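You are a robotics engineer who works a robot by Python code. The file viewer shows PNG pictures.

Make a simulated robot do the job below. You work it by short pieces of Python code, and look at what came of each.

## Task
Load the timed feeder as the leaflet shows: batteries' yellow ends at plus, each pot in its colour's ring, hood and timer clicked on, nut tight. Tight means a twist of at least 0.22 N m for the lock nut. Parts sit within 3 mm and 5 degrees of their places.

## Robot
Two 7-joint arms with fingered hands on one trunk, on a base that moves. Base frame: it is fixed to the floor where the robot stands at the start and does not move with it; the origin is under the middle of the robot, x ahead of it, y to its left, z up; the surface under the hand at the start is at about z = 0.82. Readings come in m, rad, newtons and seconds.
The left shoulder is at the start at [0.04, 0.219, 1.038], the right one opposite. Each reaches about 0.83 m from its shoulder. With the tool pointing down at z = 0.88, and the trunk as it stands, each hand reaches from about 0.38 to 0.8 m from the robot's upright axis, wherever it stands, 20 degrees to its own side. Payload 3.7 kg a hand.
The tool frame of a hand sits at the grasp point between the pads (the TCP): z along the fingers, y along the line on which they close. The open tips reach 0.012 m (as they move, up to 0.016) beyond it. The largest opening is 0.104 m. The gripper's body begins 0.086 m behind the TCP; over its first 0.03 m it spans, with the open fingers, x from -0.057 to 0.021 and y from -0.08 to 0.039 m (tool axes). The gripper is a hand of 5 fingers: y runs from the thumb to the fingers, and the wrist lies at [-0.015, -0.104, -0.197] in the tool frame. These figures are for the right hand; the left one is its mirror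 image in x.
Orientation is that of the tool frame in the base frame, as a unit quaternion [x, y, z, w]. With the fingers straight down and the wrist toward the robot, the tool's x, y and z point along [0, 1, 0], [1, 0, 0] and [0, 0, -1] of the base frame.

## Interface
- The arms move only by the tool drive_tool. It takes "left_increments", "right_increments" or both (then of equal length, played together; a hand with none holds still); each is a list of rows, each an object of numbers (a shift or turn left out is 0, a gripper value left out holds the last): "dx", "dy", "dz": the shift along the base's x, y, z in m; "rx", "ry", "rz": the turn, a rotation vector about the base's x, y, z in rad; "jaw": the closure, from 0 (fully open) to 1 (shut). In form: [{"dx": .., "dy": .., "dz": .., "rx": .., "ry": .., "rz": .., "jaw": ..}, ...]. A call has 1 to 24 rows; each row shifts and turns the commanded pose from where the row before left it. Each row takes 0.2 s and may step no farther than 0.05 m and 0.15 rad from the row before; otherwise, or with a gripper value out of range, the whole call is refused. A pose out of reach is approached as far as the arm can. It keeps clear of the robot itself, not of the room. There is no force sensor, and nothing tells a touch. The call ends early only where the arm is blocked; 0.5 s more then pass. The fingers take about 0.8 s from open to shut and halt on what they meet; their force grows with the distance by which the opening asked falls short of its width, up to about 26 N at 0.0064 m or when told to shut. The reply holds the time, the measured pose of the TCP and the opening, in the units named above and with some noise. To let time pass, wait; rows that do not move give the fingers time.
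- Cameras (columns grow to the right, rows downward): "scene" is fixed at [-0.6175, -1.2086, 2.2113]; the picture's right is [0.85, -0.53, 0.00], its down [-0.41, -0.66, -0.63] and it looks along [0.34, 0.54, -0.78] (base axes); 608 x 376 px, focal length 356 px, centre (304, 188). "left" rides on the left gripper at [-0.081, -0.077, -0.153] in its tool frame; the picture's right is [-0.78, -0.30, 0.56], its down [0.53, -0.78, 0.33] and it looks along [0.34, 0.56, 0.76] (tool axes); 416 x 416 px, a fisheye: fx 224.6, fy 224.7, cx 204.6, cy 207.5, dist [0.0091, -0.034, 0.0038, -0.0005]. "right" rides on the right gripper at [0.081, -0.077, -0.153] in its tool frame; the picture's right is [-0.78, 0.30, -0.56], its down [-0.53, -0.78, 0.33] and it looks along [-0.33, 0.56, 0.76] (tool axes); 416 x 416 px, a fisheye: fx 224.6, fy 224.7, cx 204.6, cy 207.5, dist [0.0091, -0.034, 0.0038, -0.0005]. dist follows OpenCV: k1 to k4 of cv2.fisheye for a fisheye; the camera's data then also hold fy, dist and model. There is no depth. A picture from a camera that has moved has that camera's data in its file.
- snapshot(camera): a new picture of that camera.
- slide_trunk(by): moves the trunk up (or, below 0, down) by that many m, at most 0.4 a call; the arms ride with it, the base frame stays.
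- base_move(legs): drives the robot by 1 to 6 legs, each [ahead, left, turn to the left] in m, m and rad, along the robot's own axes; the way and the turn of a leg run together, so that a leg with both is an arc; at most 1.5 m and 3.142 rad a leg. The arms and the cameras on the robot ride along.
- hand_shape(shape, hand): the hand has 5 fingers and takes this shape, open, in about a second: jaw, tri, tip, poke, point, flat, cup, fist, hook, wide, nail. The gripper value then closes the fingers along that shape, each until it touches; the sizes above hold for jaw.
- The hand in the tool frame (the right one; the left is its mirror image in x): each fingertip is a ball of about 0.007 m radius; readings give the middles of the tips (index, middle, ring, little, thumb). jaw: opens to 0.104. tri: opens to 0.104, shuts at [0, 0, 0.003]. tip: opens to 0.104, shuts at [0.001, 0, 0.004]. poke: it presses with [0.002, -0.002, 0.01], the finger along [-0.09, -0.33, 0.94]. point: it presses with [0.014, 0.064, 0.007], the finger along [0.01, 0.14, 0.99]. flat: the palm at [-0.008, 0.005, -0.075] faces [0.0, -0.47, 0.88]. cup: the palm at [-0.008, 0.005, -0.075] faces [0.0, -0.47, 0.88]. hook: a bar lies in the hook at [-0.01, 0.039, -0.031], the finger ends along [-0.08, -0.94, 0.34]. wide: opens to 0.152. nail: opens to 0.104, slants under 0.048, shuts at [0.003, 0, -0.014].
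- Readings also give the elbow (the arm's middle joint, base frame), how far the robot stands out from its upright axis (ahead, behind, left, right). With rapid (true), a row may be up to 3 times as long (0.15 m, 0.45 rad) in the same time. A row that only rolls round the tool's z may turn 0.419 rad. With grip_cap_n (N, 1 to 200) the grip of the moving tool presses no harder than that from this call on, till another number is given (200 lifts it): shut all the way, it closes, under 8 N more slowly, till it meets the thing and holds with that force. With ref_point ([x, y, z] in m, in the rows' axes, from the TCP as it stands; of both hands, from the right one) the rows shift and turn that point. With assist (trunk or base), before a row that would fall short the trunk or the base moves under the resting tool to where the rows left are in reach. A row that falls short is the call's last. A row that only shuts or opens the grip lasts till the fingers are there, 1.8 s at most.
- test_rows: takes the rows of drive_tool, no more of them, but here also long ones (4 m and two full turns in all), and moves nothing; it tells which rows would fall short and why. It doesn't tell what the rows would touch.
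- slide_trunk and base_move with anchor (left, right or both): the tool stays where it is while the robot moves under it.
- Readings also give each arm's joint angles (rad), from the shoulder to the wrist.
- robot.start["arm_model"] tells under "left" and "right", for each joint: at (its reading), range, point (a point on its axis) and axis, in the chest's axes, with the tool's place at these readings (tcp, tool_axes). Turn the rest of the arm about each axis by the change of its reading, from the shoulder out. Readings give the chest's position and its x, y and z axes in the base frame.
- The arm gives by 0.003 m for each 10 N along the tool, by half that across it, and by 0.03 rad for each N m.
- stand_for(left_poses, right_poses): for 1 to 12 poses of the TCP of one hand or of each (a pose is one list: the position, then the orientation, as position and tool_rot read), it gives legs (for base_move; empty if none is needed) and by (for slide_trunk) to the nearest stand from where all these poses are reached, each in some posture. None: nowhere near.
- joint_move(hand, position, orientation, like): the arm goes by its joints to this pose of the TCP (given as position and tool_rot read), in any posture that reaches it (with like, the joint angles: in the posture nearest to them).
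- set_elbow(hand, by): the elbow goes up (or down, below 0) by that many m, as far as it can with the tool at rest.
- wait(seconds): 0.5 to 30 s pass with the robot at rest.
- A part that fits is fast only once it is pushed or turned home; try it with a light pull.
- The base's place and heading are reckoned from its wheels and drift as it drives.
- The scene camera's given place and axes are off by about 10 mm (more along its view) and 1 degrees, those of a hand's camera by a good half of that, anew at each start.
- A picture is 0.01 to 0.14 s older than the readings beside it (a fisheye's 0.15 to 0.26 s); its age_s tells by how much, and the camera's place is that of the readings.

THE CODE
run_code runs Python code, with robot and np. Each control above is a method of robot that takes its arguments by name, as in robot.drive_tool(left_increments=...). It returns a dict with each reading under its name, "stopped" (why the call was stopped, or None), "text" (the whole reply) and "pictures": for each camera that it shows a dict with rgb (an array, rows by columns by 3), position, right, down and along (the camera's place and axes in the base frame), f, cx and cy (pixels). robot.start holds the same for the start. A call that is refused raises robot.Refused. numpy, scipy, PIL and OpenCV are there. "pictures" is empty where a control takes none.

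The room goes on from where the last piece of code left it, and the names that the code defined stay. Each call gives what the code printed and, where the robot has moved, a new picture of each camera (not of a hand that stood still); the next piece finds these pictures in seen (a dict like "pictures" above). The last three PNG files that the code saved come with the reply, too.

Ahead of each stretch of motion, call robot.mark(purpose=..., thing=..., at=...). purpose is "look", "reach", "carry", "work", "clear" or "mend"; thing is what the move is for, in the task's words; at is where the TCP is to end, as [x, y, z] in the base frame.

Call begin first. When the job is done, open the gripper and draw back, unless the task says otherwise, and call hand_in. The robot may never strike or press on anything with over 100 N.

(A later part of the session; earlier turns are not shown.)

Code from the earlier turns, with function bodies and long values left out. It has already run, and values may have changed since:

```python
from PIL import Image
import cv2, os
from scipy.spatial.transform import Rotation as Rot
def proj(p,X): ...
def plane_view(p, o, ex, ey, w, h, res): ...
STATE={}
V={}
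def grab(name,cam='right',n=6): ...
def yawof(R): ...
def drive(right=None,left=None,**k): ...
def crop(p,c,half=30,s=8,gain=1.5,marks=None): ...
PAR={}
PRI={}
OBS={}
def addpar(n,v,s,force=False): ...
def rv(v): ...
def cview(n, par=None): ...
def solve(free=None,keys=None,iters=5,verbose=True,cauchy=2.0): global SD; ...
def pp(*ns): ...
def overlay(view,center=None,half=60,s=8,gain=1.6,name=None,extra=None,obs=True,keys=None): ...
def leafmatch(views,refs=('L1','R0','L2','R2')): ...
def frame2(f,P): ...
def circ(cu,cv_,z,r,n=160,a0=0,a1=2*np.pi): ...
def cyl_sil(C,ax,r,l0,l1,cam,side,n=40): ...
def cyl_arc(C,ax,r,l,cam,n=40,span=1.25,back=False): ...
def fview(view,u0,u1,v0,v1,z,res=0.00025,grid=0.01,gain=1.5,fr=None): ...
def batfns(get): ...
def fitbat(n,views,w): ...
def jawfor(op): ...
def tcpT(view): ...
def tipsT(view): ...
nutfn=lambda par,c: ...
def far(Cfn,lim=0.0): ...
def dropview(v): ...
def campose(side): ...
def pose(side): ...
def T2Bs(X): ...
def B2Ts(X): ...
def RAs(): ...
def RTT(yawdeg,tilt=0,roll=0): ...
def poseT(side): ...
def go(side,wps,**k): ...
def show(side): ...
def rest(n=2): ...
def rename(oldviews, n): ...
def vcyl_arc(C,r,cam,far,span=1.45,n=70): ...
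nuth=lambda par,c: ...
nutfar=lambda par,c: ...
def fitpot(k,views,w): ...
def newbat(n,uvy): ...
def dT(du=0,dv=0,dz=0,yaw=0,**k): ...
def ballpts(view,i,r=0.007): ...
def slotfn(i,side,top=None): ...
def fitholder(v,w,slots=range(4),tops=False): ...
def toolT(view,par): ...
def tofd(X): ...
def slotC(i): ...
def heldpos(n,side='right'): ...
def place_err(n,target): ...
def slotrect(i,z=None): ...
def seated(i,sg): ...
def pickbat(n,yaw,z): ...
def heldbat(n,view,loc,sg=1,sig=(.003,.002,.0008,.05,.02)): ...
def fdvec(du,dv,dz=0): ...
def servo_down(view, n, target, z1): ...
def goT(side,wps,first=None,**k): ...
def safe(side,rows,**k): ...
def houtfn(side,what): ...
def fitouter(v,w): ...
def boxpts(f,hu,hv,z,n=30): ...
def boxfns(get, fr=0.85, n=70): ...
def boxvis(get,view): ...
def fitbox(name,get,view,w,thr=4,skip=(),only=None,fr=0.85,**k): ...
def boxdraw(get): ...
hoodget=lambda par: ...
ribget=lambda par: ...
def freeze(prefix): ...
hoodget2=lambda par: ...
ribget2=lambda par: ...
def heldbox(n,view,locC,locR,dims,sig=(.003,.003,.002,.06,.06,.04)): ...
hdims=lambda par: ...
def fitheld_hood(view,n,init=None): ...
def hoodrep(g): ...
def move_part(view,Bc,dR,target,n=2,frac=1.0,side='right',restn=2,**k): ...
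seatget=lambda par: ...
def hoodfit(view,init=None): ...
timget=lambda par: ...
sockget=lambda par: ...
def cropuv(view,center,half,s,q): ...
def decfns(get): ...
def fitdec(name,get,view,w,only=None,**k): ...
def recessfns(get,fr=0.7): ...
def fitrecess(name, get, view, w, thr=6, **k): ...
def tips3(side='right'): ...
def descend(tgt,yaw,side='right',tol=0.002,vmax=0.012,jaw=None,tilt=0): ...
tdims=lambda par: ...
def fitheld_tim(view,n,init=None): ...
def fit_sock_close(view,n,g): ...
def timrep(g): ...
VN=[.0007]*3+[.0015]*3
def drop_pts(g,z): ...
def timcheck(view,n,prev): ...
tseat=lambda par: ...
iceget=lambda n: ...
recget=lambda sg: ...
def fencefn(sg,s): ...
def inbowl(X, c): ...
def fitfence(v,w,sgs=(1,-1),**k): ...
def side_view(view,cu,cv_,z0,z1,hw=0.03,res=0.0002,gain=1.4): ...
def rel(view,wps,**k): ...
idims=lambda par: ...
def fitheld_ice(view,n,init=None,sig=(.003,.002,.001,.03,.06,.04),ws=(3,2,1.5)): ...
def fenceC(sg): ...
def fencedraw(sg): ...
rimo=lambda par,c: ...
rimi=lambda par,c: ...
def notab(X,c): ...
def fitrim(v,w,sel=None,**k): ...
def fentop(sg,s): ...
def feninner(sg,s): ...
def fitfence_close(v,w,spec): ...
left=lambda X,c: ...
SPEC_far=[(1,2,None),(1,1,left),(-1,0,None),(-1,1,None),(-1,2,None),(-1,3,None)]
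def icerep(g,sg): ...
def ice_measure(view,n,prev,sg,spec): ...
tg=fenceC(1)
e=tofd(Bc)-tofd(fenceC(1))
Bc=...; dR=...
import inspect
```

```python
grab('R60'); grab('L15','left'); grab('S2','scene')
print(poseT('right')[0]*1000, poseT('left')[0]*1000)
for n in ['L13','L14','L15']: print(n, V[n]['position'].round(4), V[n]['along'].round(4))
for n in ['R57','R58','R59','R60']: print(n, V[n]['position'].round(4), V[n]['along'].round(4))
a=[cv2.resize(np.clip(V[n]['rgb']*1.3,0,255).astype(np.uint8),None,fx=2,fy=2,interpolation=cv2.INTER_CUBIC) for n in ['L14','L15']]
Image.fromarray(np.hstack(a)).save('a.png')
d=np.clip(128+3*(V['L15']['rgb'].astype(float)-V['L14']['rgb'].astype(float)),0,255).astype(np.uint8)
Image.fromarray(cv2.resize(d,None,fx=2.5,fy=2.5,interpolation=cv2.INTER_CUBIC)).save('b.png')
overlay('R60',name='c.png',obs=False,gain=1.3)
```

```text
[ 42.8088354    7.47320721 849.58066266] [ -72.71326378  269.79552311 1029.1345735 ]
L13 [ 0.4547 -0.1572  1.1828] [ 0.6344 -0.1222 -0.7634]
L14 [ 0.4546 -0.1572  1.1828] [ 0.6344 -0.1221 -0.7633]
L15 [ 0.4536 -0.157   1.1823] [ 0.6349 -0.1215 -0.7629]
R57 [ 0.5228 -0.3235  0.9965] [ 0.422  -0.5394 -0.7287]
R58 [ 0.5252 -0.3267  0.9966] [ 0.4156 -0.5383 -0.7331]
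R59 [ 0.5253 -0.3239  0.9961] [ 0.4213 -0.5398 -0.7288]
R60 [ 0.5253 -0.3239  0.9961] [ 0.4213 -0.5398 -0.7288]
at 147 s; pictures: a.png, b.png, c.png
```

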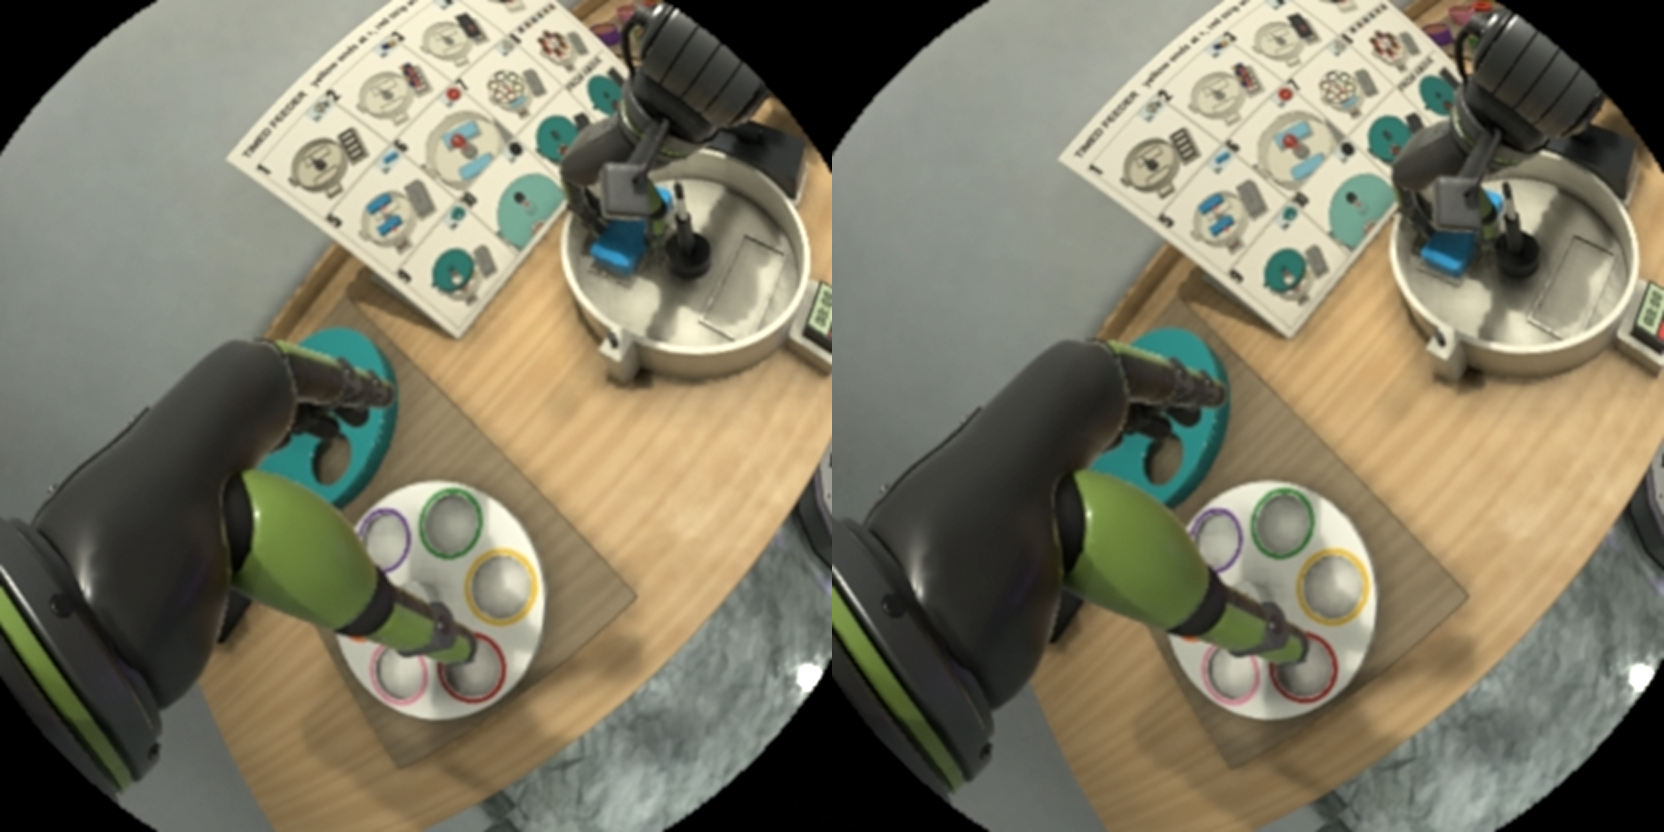

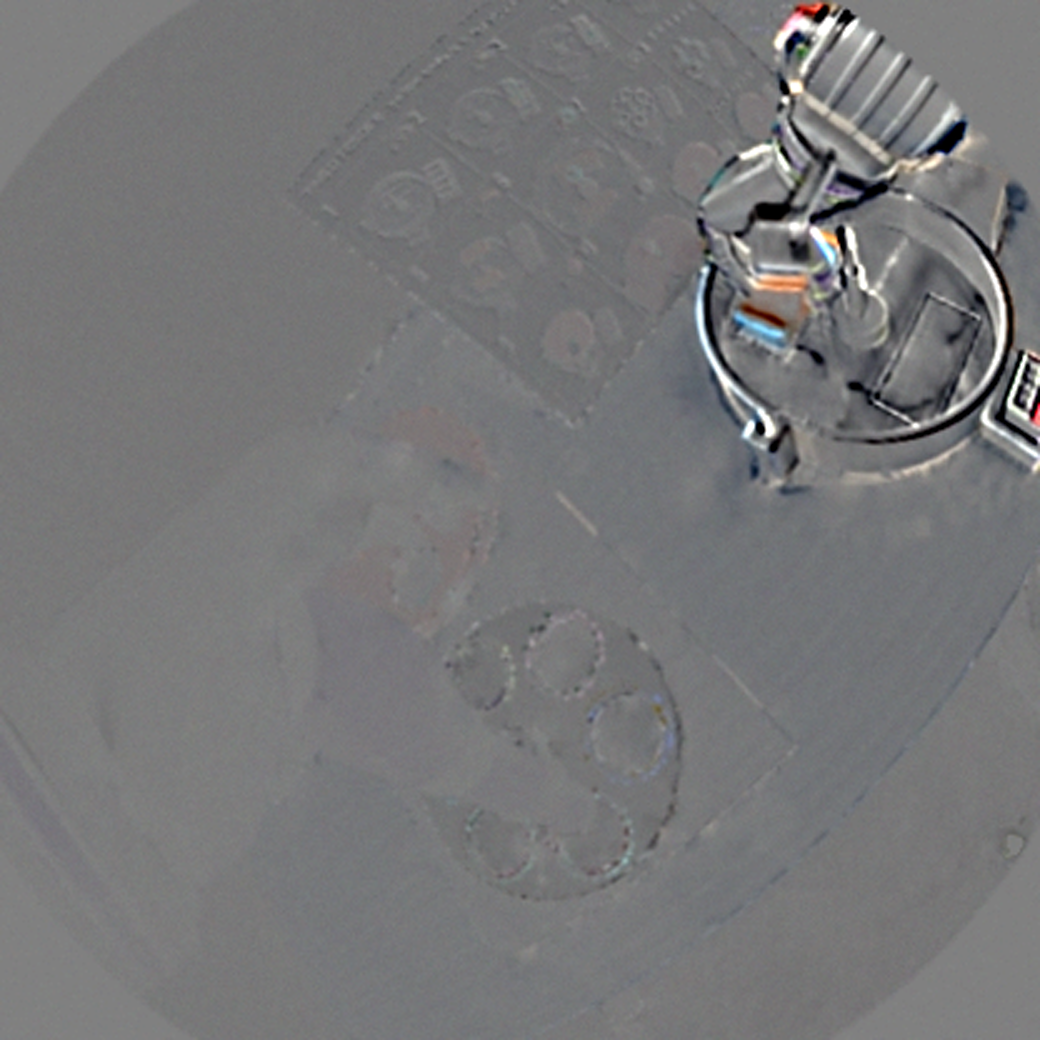

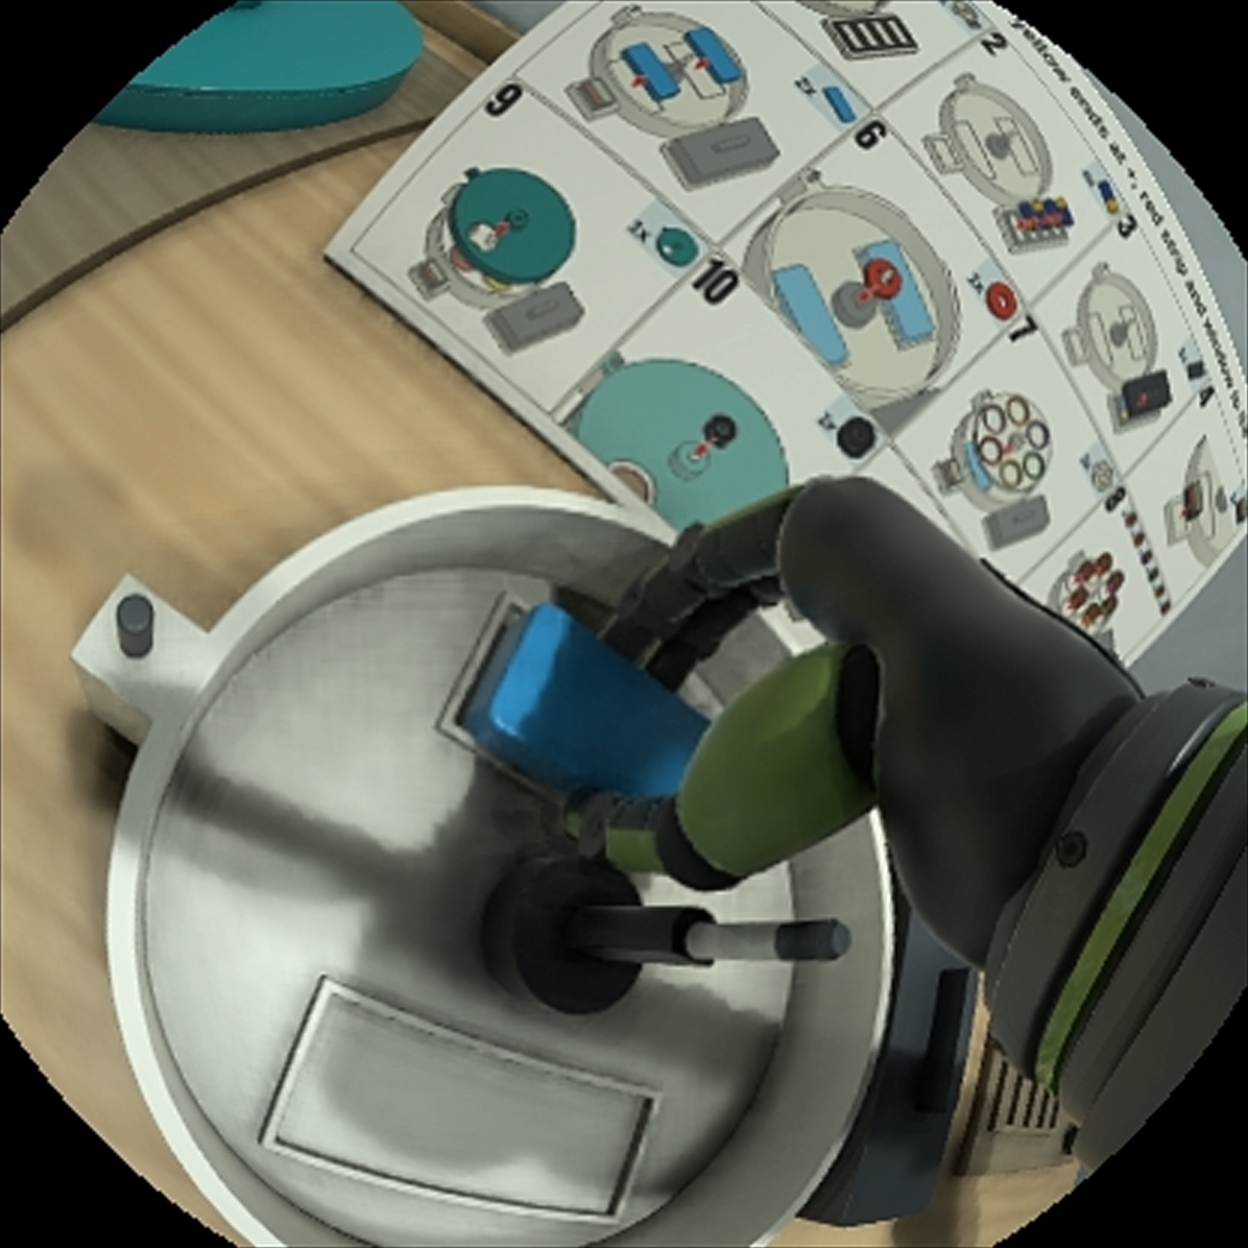

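```python
im1,_=crop(V['R60'],(235,200),60,8,2.2)
im2,_=crop(V['L15'],(305,110),40,12,1.8)
Image.fromarray(im1).save('a.png'); Image.fromarray(im2).save('b.png')
im3,_=crop(V['S2'],proj(cview('S2'),np.array([0.02,0,0.87])),45,10,1.3); Image.fromarray(im3).save('c.png')
print(np.array(STATE['right_fingertips']).round(4))
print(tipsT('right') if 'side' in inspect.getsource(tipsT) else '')
print(sorted({k[1] for k in OBS if not k[1].startswith('lp')}))
print(sorted({k[0] for k in OBS}))
```

```text
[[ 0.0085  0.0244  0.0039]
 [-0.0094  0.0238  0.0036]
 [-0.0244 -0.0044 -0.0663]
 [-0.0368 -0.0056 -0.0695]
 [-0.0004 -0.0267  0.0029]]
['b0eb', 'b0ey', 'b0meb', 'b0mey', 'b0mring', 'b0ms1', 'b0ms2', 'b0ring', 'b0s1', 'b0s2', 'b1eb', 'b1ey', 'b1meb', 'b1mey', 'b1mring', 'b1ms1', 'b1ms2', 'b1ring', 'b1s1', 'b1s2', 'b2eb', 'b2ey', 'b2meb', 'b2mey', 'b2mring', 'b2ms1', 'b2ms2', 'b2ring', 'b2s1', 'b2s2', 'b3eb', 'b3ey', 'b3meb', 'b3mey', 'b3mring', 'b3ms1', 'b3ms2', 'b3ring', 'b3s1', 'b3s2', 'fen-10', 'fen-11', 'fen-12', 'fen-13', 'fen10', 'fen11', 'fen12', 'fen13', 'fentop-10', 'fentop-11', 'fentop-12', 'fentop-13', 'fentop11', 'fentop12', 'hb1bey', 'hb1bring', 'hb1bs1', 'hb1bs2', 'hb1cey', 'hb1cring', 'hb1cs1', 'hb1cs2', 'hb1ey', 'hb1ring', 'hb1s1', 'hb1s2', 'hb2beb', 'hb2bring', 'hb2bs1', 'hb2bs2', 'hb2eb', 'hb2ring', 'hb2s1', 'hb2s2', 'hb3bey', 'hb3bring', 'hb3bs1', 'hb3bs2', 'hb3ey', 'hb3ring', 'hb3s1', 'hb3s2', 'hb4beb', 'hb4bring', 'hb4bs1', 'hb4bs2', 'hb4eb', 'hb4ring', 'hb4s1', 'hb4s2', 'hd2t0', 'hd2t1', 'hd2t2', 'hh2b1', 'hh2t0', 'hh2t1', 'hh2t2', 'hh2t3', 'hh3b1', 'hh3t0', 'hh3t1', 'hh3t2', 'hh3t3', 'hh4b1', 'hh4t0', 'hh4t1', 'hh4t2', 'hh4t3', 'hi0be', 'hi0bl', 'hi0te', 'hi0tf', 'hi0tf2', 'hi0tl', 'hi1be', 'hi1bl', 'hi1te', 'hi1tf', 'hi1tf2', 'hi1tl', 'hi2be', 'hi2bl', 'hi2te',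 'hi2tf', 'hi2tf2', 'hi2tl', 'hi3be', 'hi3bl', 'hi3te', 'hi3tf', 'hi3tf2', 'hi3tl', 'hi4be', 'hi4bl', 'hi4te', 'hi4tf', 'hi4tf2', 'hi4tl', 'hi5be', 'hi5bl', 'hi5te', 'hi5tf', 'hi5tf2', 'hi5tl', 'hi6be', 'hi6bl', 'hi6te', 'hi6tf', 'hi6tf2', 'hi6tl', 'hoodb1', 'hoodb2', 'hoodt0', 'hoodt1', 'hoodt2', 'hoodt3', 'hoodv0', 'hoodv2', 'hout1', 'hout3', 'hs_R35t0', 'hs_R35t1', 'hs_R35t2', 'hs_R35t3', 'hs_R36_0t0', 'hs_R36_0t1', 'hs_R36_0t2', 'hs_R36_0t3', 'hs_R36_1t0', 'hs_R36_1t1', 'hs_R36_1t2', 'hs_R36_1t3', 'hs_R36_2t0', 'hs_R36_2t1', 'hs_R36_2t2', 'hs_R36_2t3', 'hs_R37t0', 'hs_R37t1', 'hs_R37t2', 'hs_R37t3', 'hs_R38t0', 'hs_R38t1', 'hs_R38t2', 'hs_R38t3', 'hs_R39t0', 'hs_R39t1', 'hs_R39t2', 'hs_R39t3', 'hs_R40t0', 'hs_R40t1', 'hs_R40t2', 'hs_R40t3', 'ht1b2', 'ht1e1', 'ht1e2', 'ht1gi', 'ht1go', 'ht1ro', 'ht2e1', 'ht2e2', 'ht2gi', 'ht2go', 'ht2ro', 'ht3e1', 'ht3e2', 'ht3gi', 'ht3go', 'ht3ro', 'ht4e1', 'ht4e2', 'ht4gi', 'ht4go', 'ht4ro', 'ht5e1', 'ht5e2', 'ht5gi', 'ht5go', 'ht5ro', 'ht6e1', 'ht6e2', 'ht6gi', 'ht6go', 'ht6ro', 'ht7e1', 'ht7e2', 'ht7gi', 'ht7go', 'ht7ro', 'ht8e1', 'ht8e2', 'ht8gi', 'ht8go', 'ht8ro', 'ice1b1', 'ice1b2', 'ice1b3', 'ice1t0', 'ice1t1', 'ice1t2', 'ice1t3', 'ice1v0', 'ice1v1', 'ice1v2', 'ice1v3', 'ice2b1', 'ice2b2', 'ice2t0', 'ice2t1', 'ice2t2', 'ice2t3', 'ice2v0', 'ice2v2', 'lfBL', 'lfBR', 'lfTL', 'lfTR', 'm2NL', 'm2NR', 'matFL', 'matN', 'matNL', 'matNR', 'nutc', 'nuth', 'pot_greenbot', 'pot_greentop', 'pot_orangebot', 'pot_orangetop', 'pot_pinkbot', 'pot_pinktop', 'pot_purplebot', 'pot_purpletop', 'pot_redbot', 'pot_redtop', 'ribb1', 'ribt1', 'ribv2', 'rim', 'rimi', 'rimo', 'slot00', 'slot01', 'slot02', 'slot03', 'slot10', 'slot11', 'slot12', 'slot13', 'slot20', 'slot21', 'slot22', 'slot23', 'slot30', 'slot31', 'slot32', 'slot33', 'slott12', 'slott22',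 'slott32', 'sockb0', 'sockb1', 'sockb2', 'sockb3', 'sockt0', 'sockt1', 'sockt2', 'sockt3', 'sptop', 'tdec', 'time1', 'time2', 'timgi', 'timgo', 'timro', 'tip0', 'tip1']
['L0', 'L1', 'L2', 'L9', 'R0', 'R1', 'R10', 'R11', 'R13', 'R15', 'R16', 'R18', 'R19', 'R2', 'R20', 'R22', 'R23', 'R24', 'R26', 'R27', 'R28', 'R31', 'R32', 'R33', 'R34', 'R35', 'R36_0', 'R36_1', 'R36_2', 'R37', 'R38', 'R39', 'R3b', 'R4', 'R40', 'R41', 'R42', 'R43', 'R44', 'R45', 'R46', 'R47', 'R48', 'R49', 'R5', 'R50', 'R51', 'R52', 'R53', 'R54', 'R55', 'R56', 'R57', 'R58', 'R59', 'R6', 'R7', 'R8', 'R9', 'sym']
at 147 s; pictures: a.png, b.png, c.png
```

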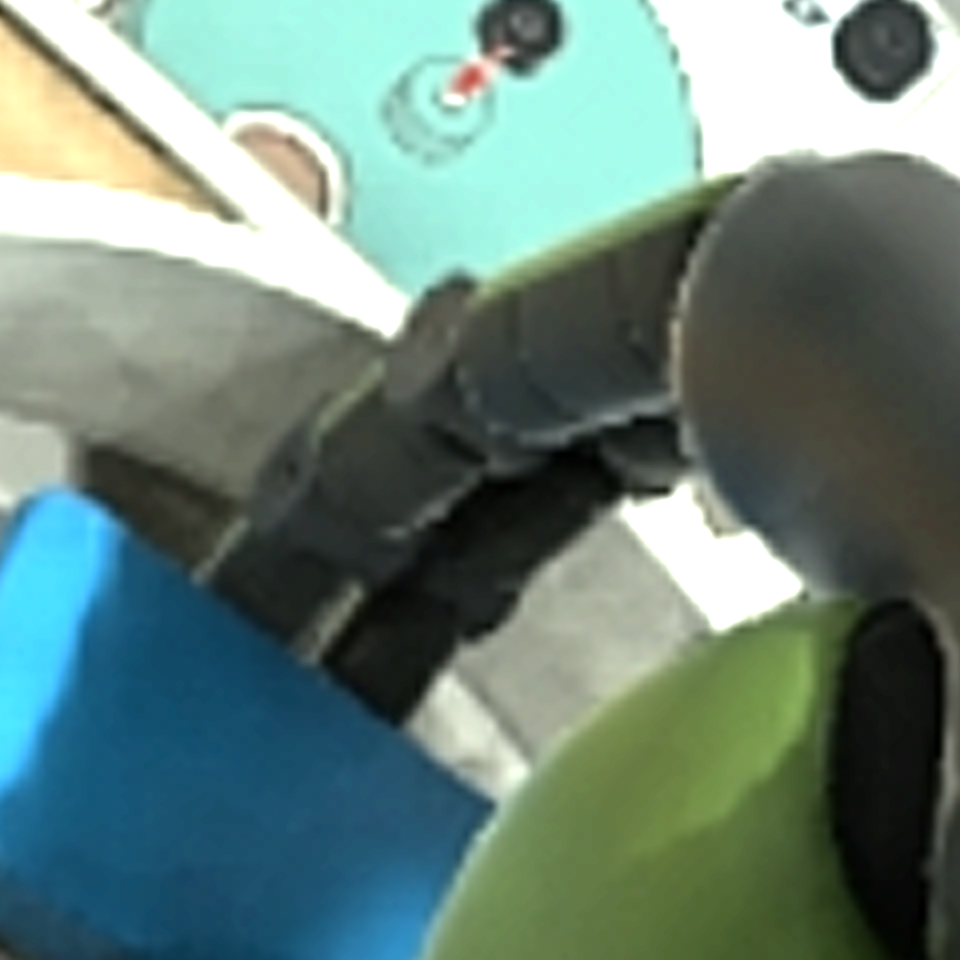

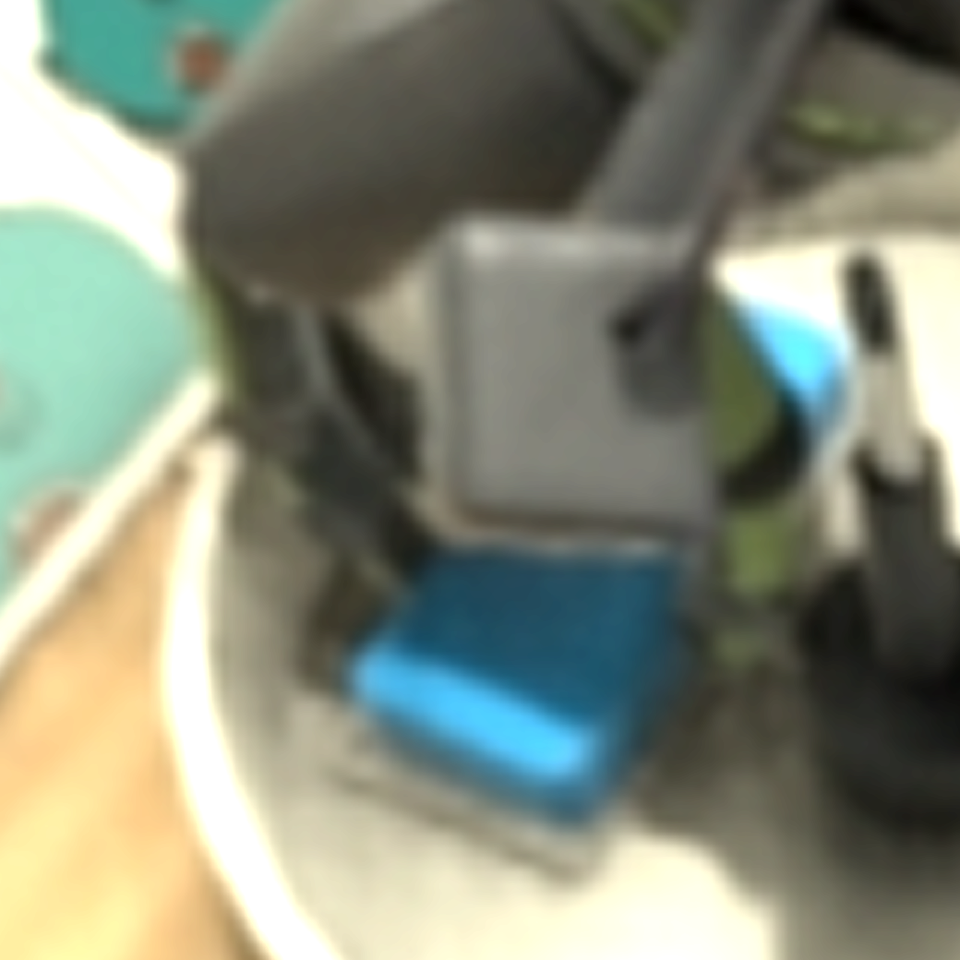

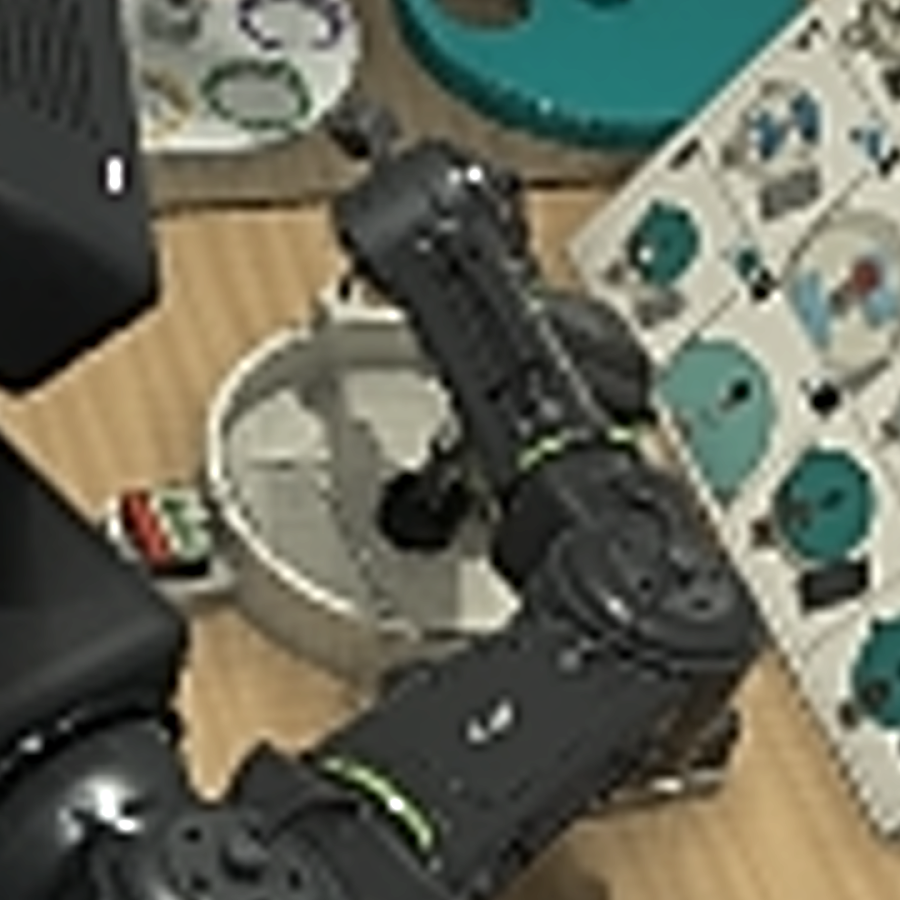

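```python
OBS_old=dict(OBS); PAR_old={k:v.copy() for k,v in PAR.items()}
OBS.clear()
pp('fd','rim','rimw','fen','fent'); print(PRI['fd'], VN)
# left view before the push
for w in (3,2,1.5):
    fitrim('L14',w); leafmatch(['L14']); solve(free=lambda m:m=='vn_L14',verbose=False)
pp('vn_L14'); print(len([k for k in OBS if k[0]=='L14']))
OBS.clear()
for k in ('position','right','down','along'): V['L15'][k]=V['L14'][k].copy()
addpar('vn_L15',PAR['vn_L14'].copy(),[.0002]*3+[.0005]*3,force=True)
fd0=PAR['fd'].copy(); addpar('fd',fd0,[.01,.01,.03],force=True)
for w in (4,3,2,1.5):
    fitrim('L15',w); solve(free=lambda m:m=='fd',verbose=False)
pp('fd')
for w in (4,3,2,1.5):
    fitrim('R60',w); leafmatch(['R60']); fitfence_close('R60',min(w,2.5),SPEC_far); fitrim('L15',w); solve(free=lambda m:m in('fd','vn_R60'),verbose=False)
pp('fd','vn_R60')
overlay('R60',name='a.png',gain=1.3)
# finger profile in the tool frame
c=cview('R60'); P,R=toolT('R60',PAR)
im=plane_view(c,P+R@np.array([0.009,-0.08,-0.11]),R[:,1],R[:,2],0.16,0.13,0.00016)
im=np.clip(im*2.0,0,255).astype(np.uint8).copy()
for y in range(-80,81,10):
    for z in range(-110,21,10): cv2.drawMarker(im,(int((y+80)/0.16),int((z+110)/0.16)),(0,255,255),cv2.MARKER_CROSS,5,1)
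    cv2.putText(im,str(y),(int((y+80)/0.16)-10,12),cv2.FONT_HERSHEY_SIMPLEX,0.45,(255,255,0),1)
for z in range(-110,21,10): cv2.putText(im,str(z),(2,int((z+110)/0.16)+4),cv2.FONT_HERSHEY_SIMPLEX,0.45,(255,255,0),1)
Image.fromarray(im).save('b.png')
X=frame2(PAR['fd'],circ(0,0,PAR['rim'][1]-0.0027,PAR['rim'][0],720)); Xt=(X-P)@R
for x in (0.009,-0.009,-0.025,-0.04):
    i=np.argmin(np.abs(Xt[:,0]-x)+(Xt[:,1]<0)); print((Xt[i]*1000).round(1))
print(tofd(P)*1000,R.round(3))
```

```text
fd [-20.4  -8.2  59.4] +- 
rim [113.  870.9] +- 
rimw [2.7] +- 
fen [ 60.8  21.5  52.3   3.7 832.8] +- 
fent [833.7] +- 
(array([-0.02      , -0.002     ,  0.05235988]), array([0.02, 0.02, 0.1 ])) [0.0007, 0.0007, 0.0007, 0.0015, 0.0015, 0.0015]
vn_L14 [ 0.3 -0.9  0.   0.3  1.8  0.4] +- [0.4 0.3 0.3 0.9 0.9 0.7]
19
fd [-17.7  -7.1  86.1] +- [ 0.1  0.2 17. ]
fd [-17.5  -7.3  42.8] +- [0.1 0.1 1.1]
vn_R60 [ 0.3  1.7  0.3 -1.5 -2.   0.6] +- [0.2 0.2 0.1 0.7 0.7 0.5]
[  9.   52.  -18.8]
[ -8.6  53.8 -17.9]
[-25.3  52.9 -17.1]
[-39.9  50.1 -16.4]
[ 59.51841945  11.0528559  848.67848685] [[-0.053  0.998  0.025]
 [ 0.997  0.054 -0.048]
 [-0.05   0.023 -0.998]]
at 147 s; pictures: a.png, b.png
```

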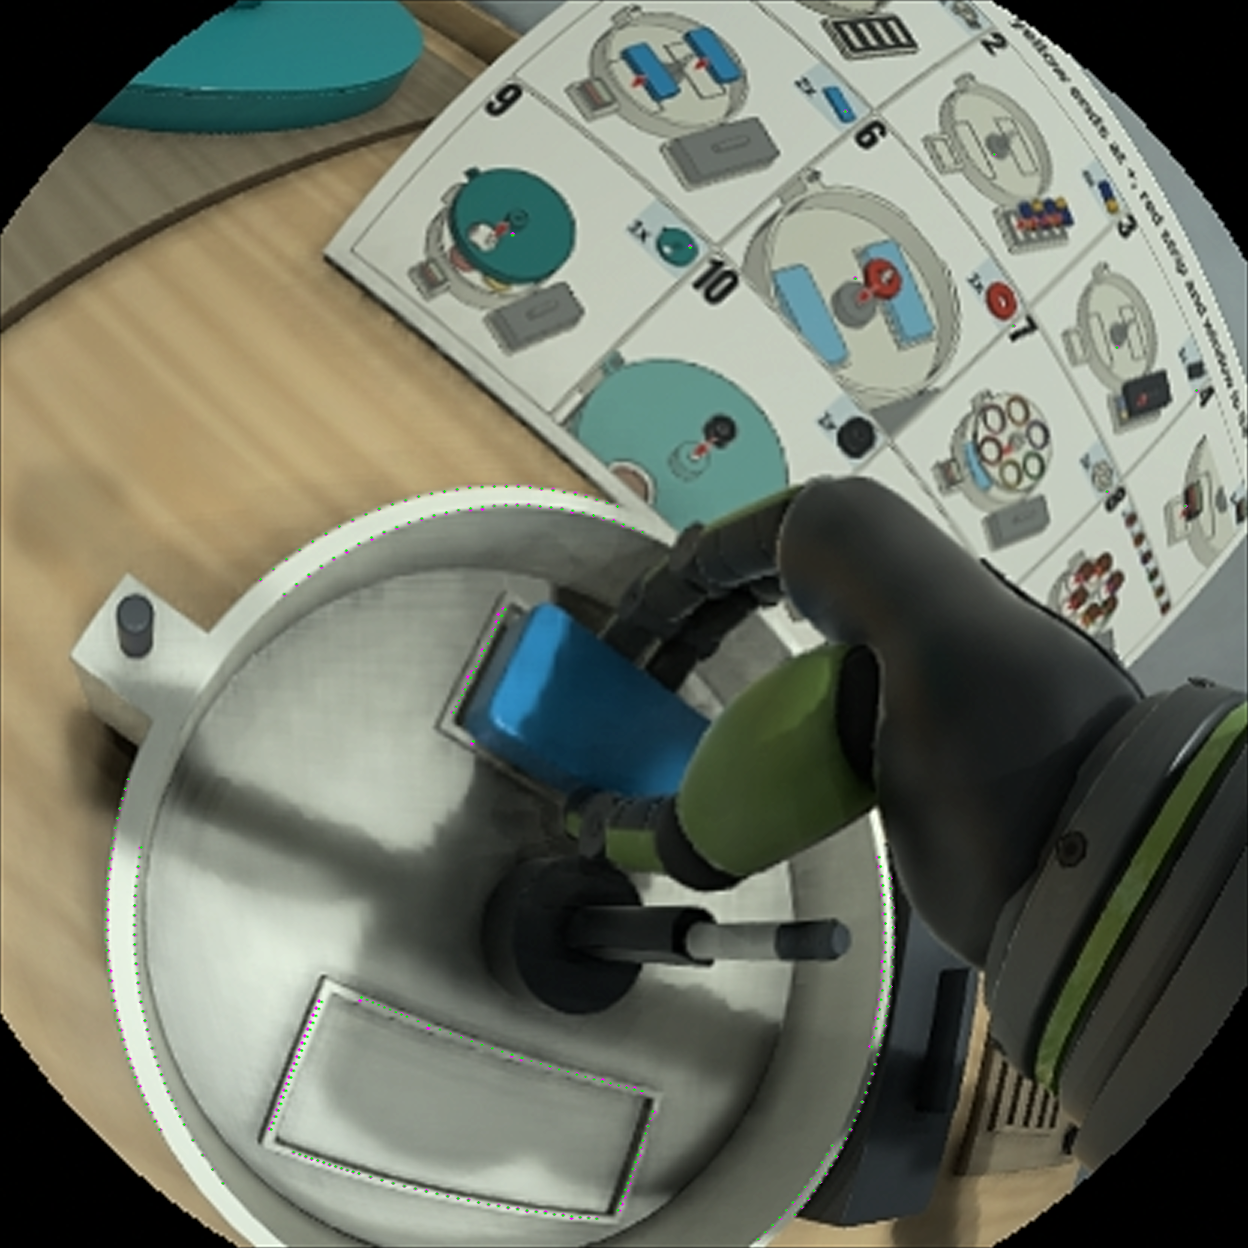

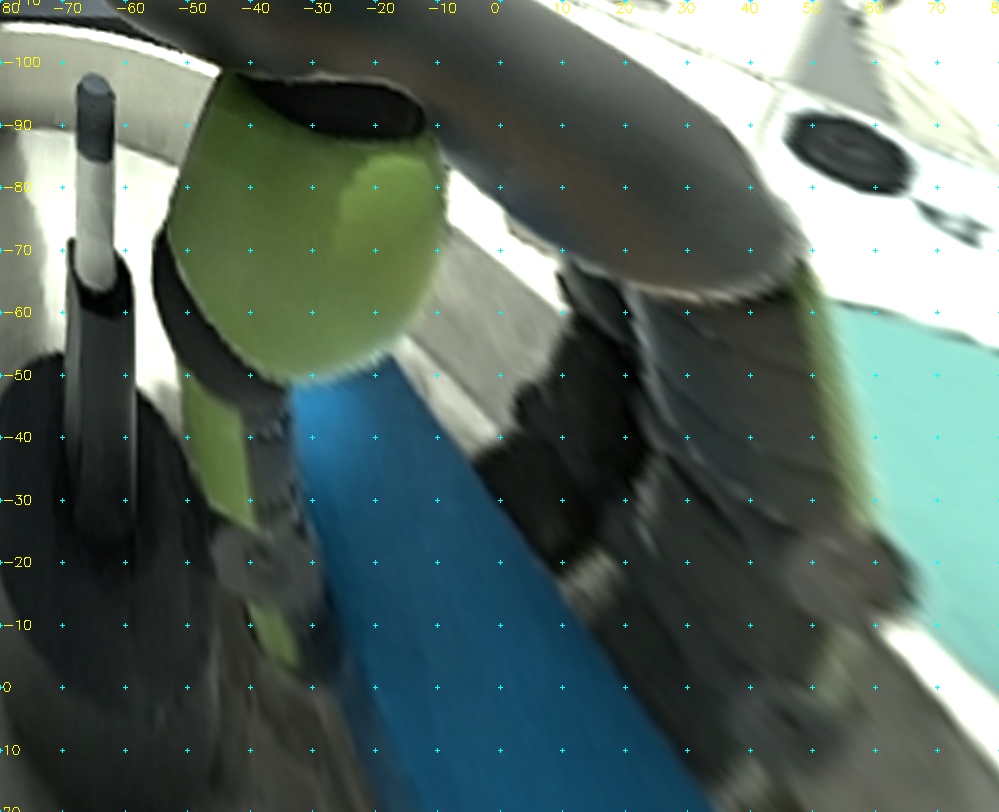

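```python
addpar('fd',PAR['fd'].copy(),[.003,.003,.02],force=True)
g=fitheld_ice('R60','hi7',PAR['hi6'],sig=(.001,.001,.0007,.02,.03,.02),ws=(2,1.5))
Bc,dR=icerep(g,1)
C,Rp,a,b,h=g(PAR); print(Rp.round(3),a,b,h)
t=robot.test_rows(right_increments=[{'dz':0.0}]); print(t.keys()); print(t['text'])
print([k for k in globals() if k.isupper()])
overlay('R60',(190,235),55,9,1.8,name='a.png',extra=[fencedraw(1)])
```

```text
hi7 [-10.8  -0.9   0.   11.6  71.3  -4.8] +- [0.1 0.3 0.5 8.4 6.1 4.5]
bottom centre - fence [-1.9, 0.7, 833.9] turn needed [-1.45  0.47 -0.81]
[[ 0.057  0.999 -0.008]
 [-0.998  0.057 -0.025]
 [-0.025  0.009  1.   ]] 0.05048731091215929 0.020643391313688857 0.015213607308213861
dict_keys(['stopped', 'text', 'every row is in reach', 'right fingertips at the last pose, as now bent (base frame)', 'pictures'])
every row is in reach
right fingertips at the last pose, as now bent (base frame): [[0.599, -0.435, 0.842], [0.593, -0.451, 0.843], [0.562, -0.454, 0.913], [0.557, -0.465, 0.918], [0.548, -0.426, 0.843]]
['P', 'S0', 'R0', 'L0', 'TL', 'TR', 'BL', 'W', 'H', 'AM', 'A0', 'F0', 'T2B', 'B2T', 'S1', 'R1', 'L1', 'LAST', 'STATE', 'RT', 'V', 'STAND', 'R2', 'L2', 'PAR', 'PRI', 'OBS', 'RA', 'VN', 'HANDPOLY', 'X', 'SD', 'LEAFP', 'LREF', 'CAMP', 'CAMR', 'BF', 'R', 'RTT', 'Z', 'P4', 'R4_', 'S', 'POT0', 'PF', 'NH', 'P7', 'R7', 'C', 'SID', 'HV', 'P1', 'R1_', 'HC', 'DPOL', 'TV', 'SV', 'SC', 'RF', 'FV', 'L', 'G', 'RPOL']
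at 147 s; pictures: scene, a.png
```

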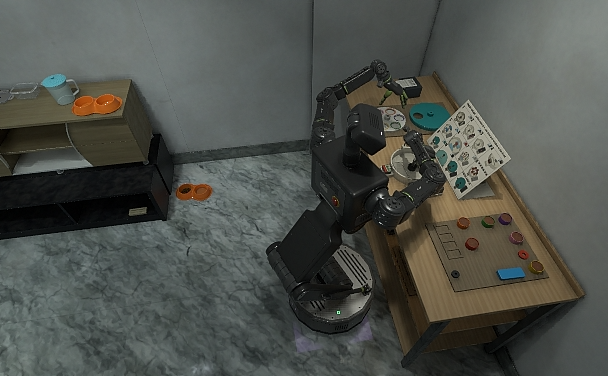

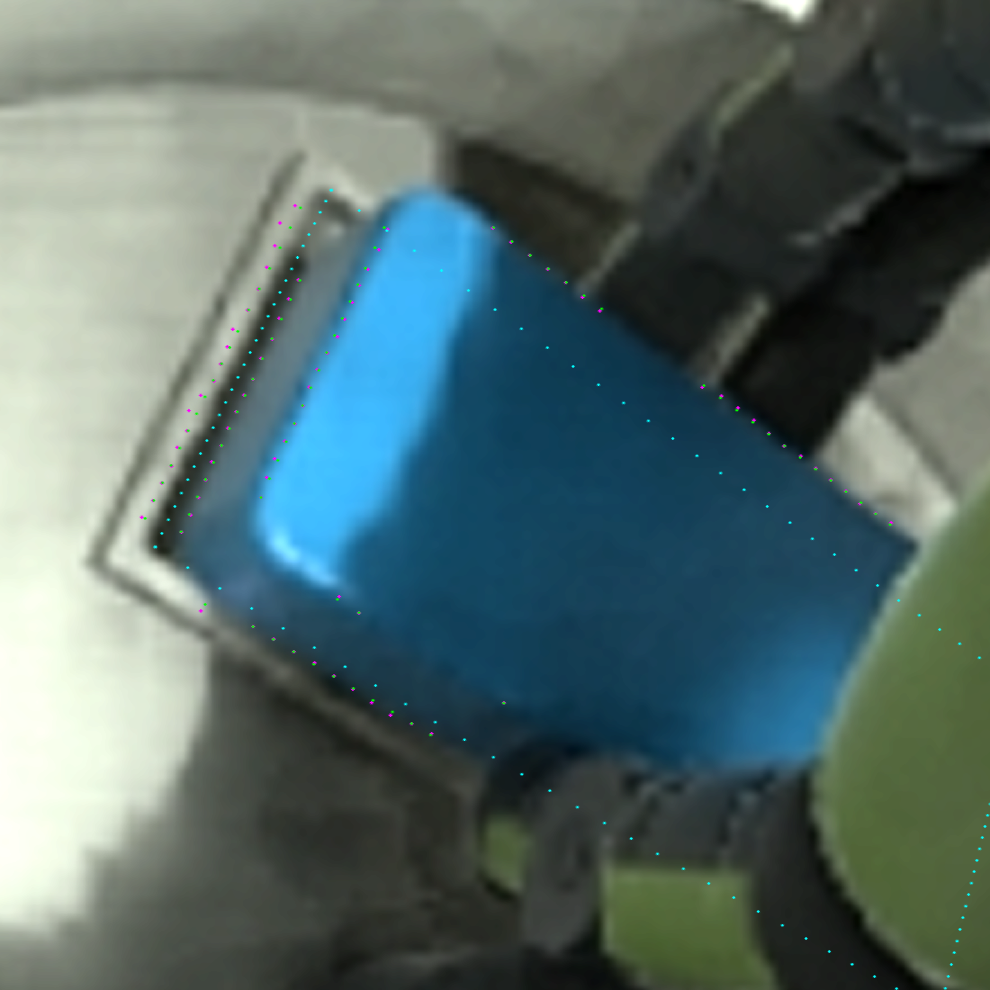

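```python
def cmdpose(side):
    # commanded pose, from the fingertips that test_rows reports (averaged over small offsets to beat the rounding)
    tips=np.array(STATE[side+'_fingertips']); acc=[]
    for k in range(7):
        o=np.array([k,(3*k)%7,(5*k)%7])/7*0.001
        t=robot.test_rows(**{side+'_increments':[dict(dx=float(o[0]),dy=float(o[1]),dz=float(o[2]))]})
        key=[q for q in t if 'fingertips at the last' in q and q.startswith(side)][0]
        acc.append(np.array(t[key])-o)
    Y=np.mean(acc,0); r,_=Rot.align_vectors(Y-Y.mean(0),tips-tips.mean(0)); Rc=r.as_matrix()
    Pc=Y.mean(0)-Rc@tips.mean(0)
    return B2Ts(Pc),RAs().T@Rc
Pc,Rc=cmdpose('right'); Pm,Rm=poseT('right')
print(Pc*1000,Pm*1000,(Pc-Pm)*1000,np.degrees(Rot.from_matrix(Rc@Rm.T).as_rotvec()))
print(toolT('R60',PAR)[0]*1000)
```

```text
[ 43.66533285   7.33194261 846.23600574] [ 42.8088354    7.47320721 849.58066266] [ 0.85649745 -0.14126461 -3.34465692] [0.33820549 1.065837   0.21132435]
[ 41.44960236   6.31347511 848.67848685]
at 147 s; pictures: scene
```

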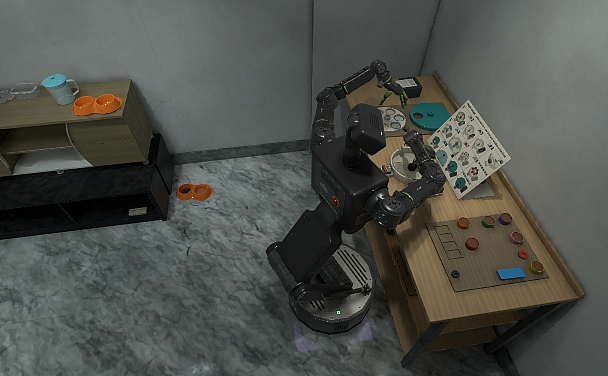

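```python
def cmd_to(side,view,Pn,Rn,n=3,**k):
    # rows that take the COMMANDED pose to where the vision-corrected tool (as in view) would be at Pn,Rn
    Pv,Rv=toolT(view,PAR); Pm,Rm=tcpT(view); Pc,Rc=cmdpose(side)
    dRr=Rn@Rv.T; Pt=Pm+(Pn-Pv); Rt=dRr@Rm
    d=RAs()@(Pt-Pc); w=RAs()@Rot.from_matrix(Rt@Rc.T).as_rotvec()
    return [dict(dx=float(d[0]/n),dy=float(d[1]/n),dz=float(d[2]/n),rx=float(w[0]/n),ry=float(w[1]/n),rz=float(w[2]/n)) for i in range(n)]
print(tcpT('R60')[0]*1000)
P,R=toolT('R60',PAR); E=Bc-Rp[:,1]*b
Rf=rv([0,0,PAR['fd'][2]])
Rr=rv(Rf@np.radians([0,-5.5,0]))@rv(dR)
Et=frame2(PAR['fd'],[0.0402,0,0.8357])
Pn=Et+Rr@(P-E); Rn=Rr@R
print(tofd(E)*1000,tofd(Pn)*1000,Rn.round(3))
X=frame2(PAR['fd'],circ(0,0,PAR['rim'][1]-0.0027,PAR['rim'][0],720)); Xt=(X-Pn)@Rn
for x in (0.009,-0.009):
    i=np.argmin(np.abs(Xt[:,0]-x)+(Xt[:,1]<0)); print((Xt[i]*1000).round(1))
for z in (0.8475,0.8895,0.9255): print(((frame2(PAR['fd'],[0,0,z])-Pn)@Rn*1000).round(1))
rows=cmd_to('right','R60',Pn,Rn,3); print(rows[0])
```

```text
[ 42.81229205   7.47029024 849.58191658]
[3.82532291e+01 3.71618862e-01 8.33744420e+02] [ 60.26619375  10.74689266 852.1674119 ] [[-0.032  0.993  0.112]
 [ 0.997  0.04  -0.07 ]
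 [-0.074  0.109 -0.991]]
[  9.2  52.3 -11.1]
[-9.4 54.2 -9.5]
[-11.  -60.4  -1.1]
[-14.1 -55.8 -42.7]
[-16.8 -51.9 -78.4]
{'dx': -4.571136613941857e-05, 'dy': -3.0081408468141698e-05, 'dz': 0.002278278628162322, 'rx': -0.021529407049677967, 'ry': -0.029471950845527773, 'rz': -0.00633257147733328}
at 147 s; pictures: scene
```

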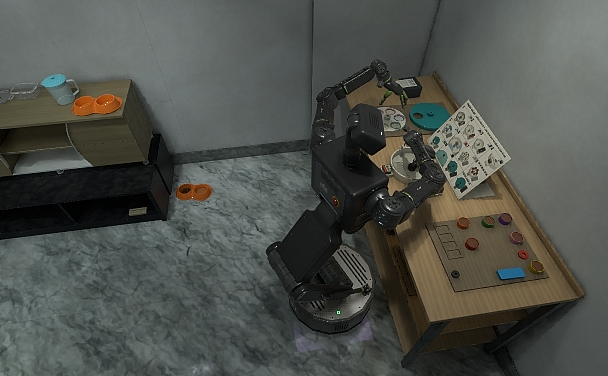

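```python
Rr=rv(Rf@np.radians([0,-4.8,0]))@rv(dR*np.array([0.7,1,1]))
Pn=Et+Rr@(P-E); Rn=Rr@R
rows=cmd_to('right','R60',Pn,Rn,3)
robot.mark(purpose='mend',thing='ice pack',at=T2Bs(Pn).tolist())
r=drive(right=rows+rest(2)); print(tips3())
def ice_measure2(view,n,prev,sg,spec):
    grab(view); g=fitheld_ice(view,n,PAR[prev],sig=(.001,.001,.0007,.02,.03,.02),ws=(2,1.5))
    for w in (3,2,1.5):
        fitrim(view,w); leafmatch([view]); fitfence_close(view,w,spec); solve(free=lambda m:m in('vn_'+view,n),verbose=False)
    pp('vn_'+view); Bc,dR=icerep(g,sg); return g,Bc,dR
g,Bc,dR=ice_measure2('R61','hi8','hi7',1,SPEC_far)
C,Rp,a,b,h=g(PAR); E=Bc-Rp[:,1]*b; print('near edge',(tofd(E)*1000).round(1))
overlay('R61',(200,235),80,7,1.8,name='a.png',extra=[fencedraw(1)])
```

```text
right T [ 44.    6.2 852.8] yaw 2.41 z-axis [ 0.1038 -0.0732] open 0.0355 q [1.335, -0.157, -1.597, 1.037, 0.613, -1.539, 1.587] elbow [-0.094 -0.292  1.079] chest 1.1498 t 148.2
[[8.9, 23.9, 3.9], [-8.3, 24.3, 4.6], [-0.4, -26.7, 2.9]]
hi8 [-10.9  -0.7   0.1  14.5  65.   -5.3] +- [0.1 0.3 0.5 9.7 6.1 4.5]
vn_R61 [0.6 1.  0.1 1.4 1.  1.5] +- [0.1 0.1 0.1 0.6 0.6 0.3]
bottom centre - fence [1.6, -1.1, 838.5] turn needed [ 0.3   5.02 -0.06]
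near edge [ 41.8  -1.1 836.7]
at 148 s; pictures: scene, right, a.png
```

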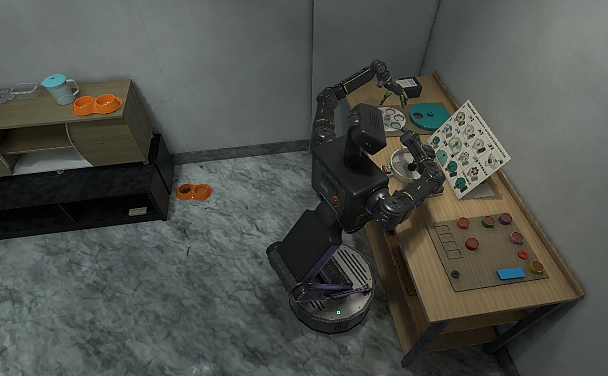

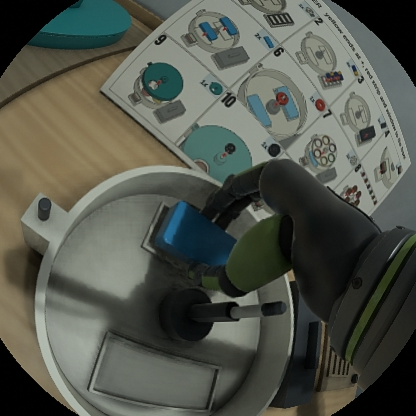

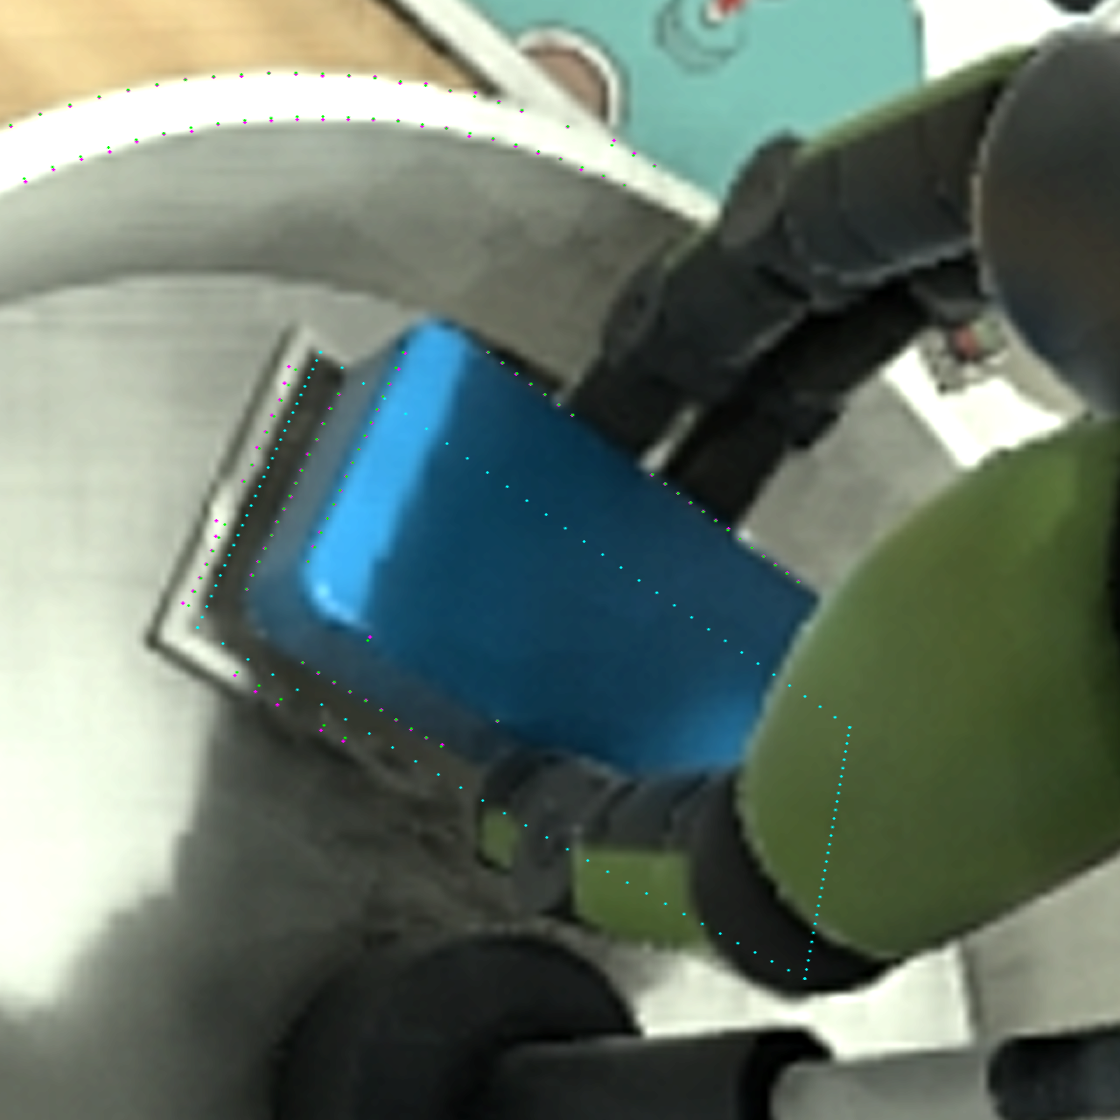

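```python
d=Rf@np.array([-0.0014,0.0008,-0.0047])
robot.mark(purpose='carry',thing='ice pack',at=T2Bs(poseT('right')[0]+d).tolist())
r=drive(right=[dT(d[0]*0.7,d[1]*0.7,d[2]*0.4),dT(d[0]*0.3,d[1]*0.3,d[2]*0.6)]+rest(2)); print(tips3())
g,Bc,dR=ice_measure2('R62','hi9','hi8',1,SPEC_far)
C,Rp,a,b,h=g(PAR); E=Bc-Rp[:,1]*b; print('near edge',(tofd(E)*1000).round(1))
Pc,Rc=cmdpose('right'); Pm,Rm=poseT('right'); print((Pc-Pm)*1000)
overlay('R62',(200,235),80,7,1.8,name='a.png',extra=[fencedraw(1)])
```

```text
right T [ 42.5   7.5 847.8] yaw 2.47 z-axis [ 0.105  -0.0729] open 0.0355 q [1.325, -0.161, -1.6, 1.035, 0.604, -1.536, 1.593] elbow [-0.094 -0.29   1.074] chest 1.1498 t 149.0
[[8.9, 23.9, 3.9], [-8.3, 24.3, 4.6], [-0.4, -26.7, 2.9]]
hi9 [-11.   -0.6   0.3  11.3  69.5  -3.6] +- [0.1 0.3 0.5 7.6 6.  4.5]
vn_R62 [ 1.1  1.4 -0.7  0.3 -0.   1. ] +- [0.1 0.1 0.1 0.5 0.6 0.3]
bottom centre - fence [-0.5, -0.1, 833.8] turn needed [ 0.02  5.17 -0.05]
near edge [ 3.970e+01 -1.000e-01  8.319e+02]
[0.12415115 0.57438218 0.56584031]
at 149 s; pictures: scene, right, a.png
```

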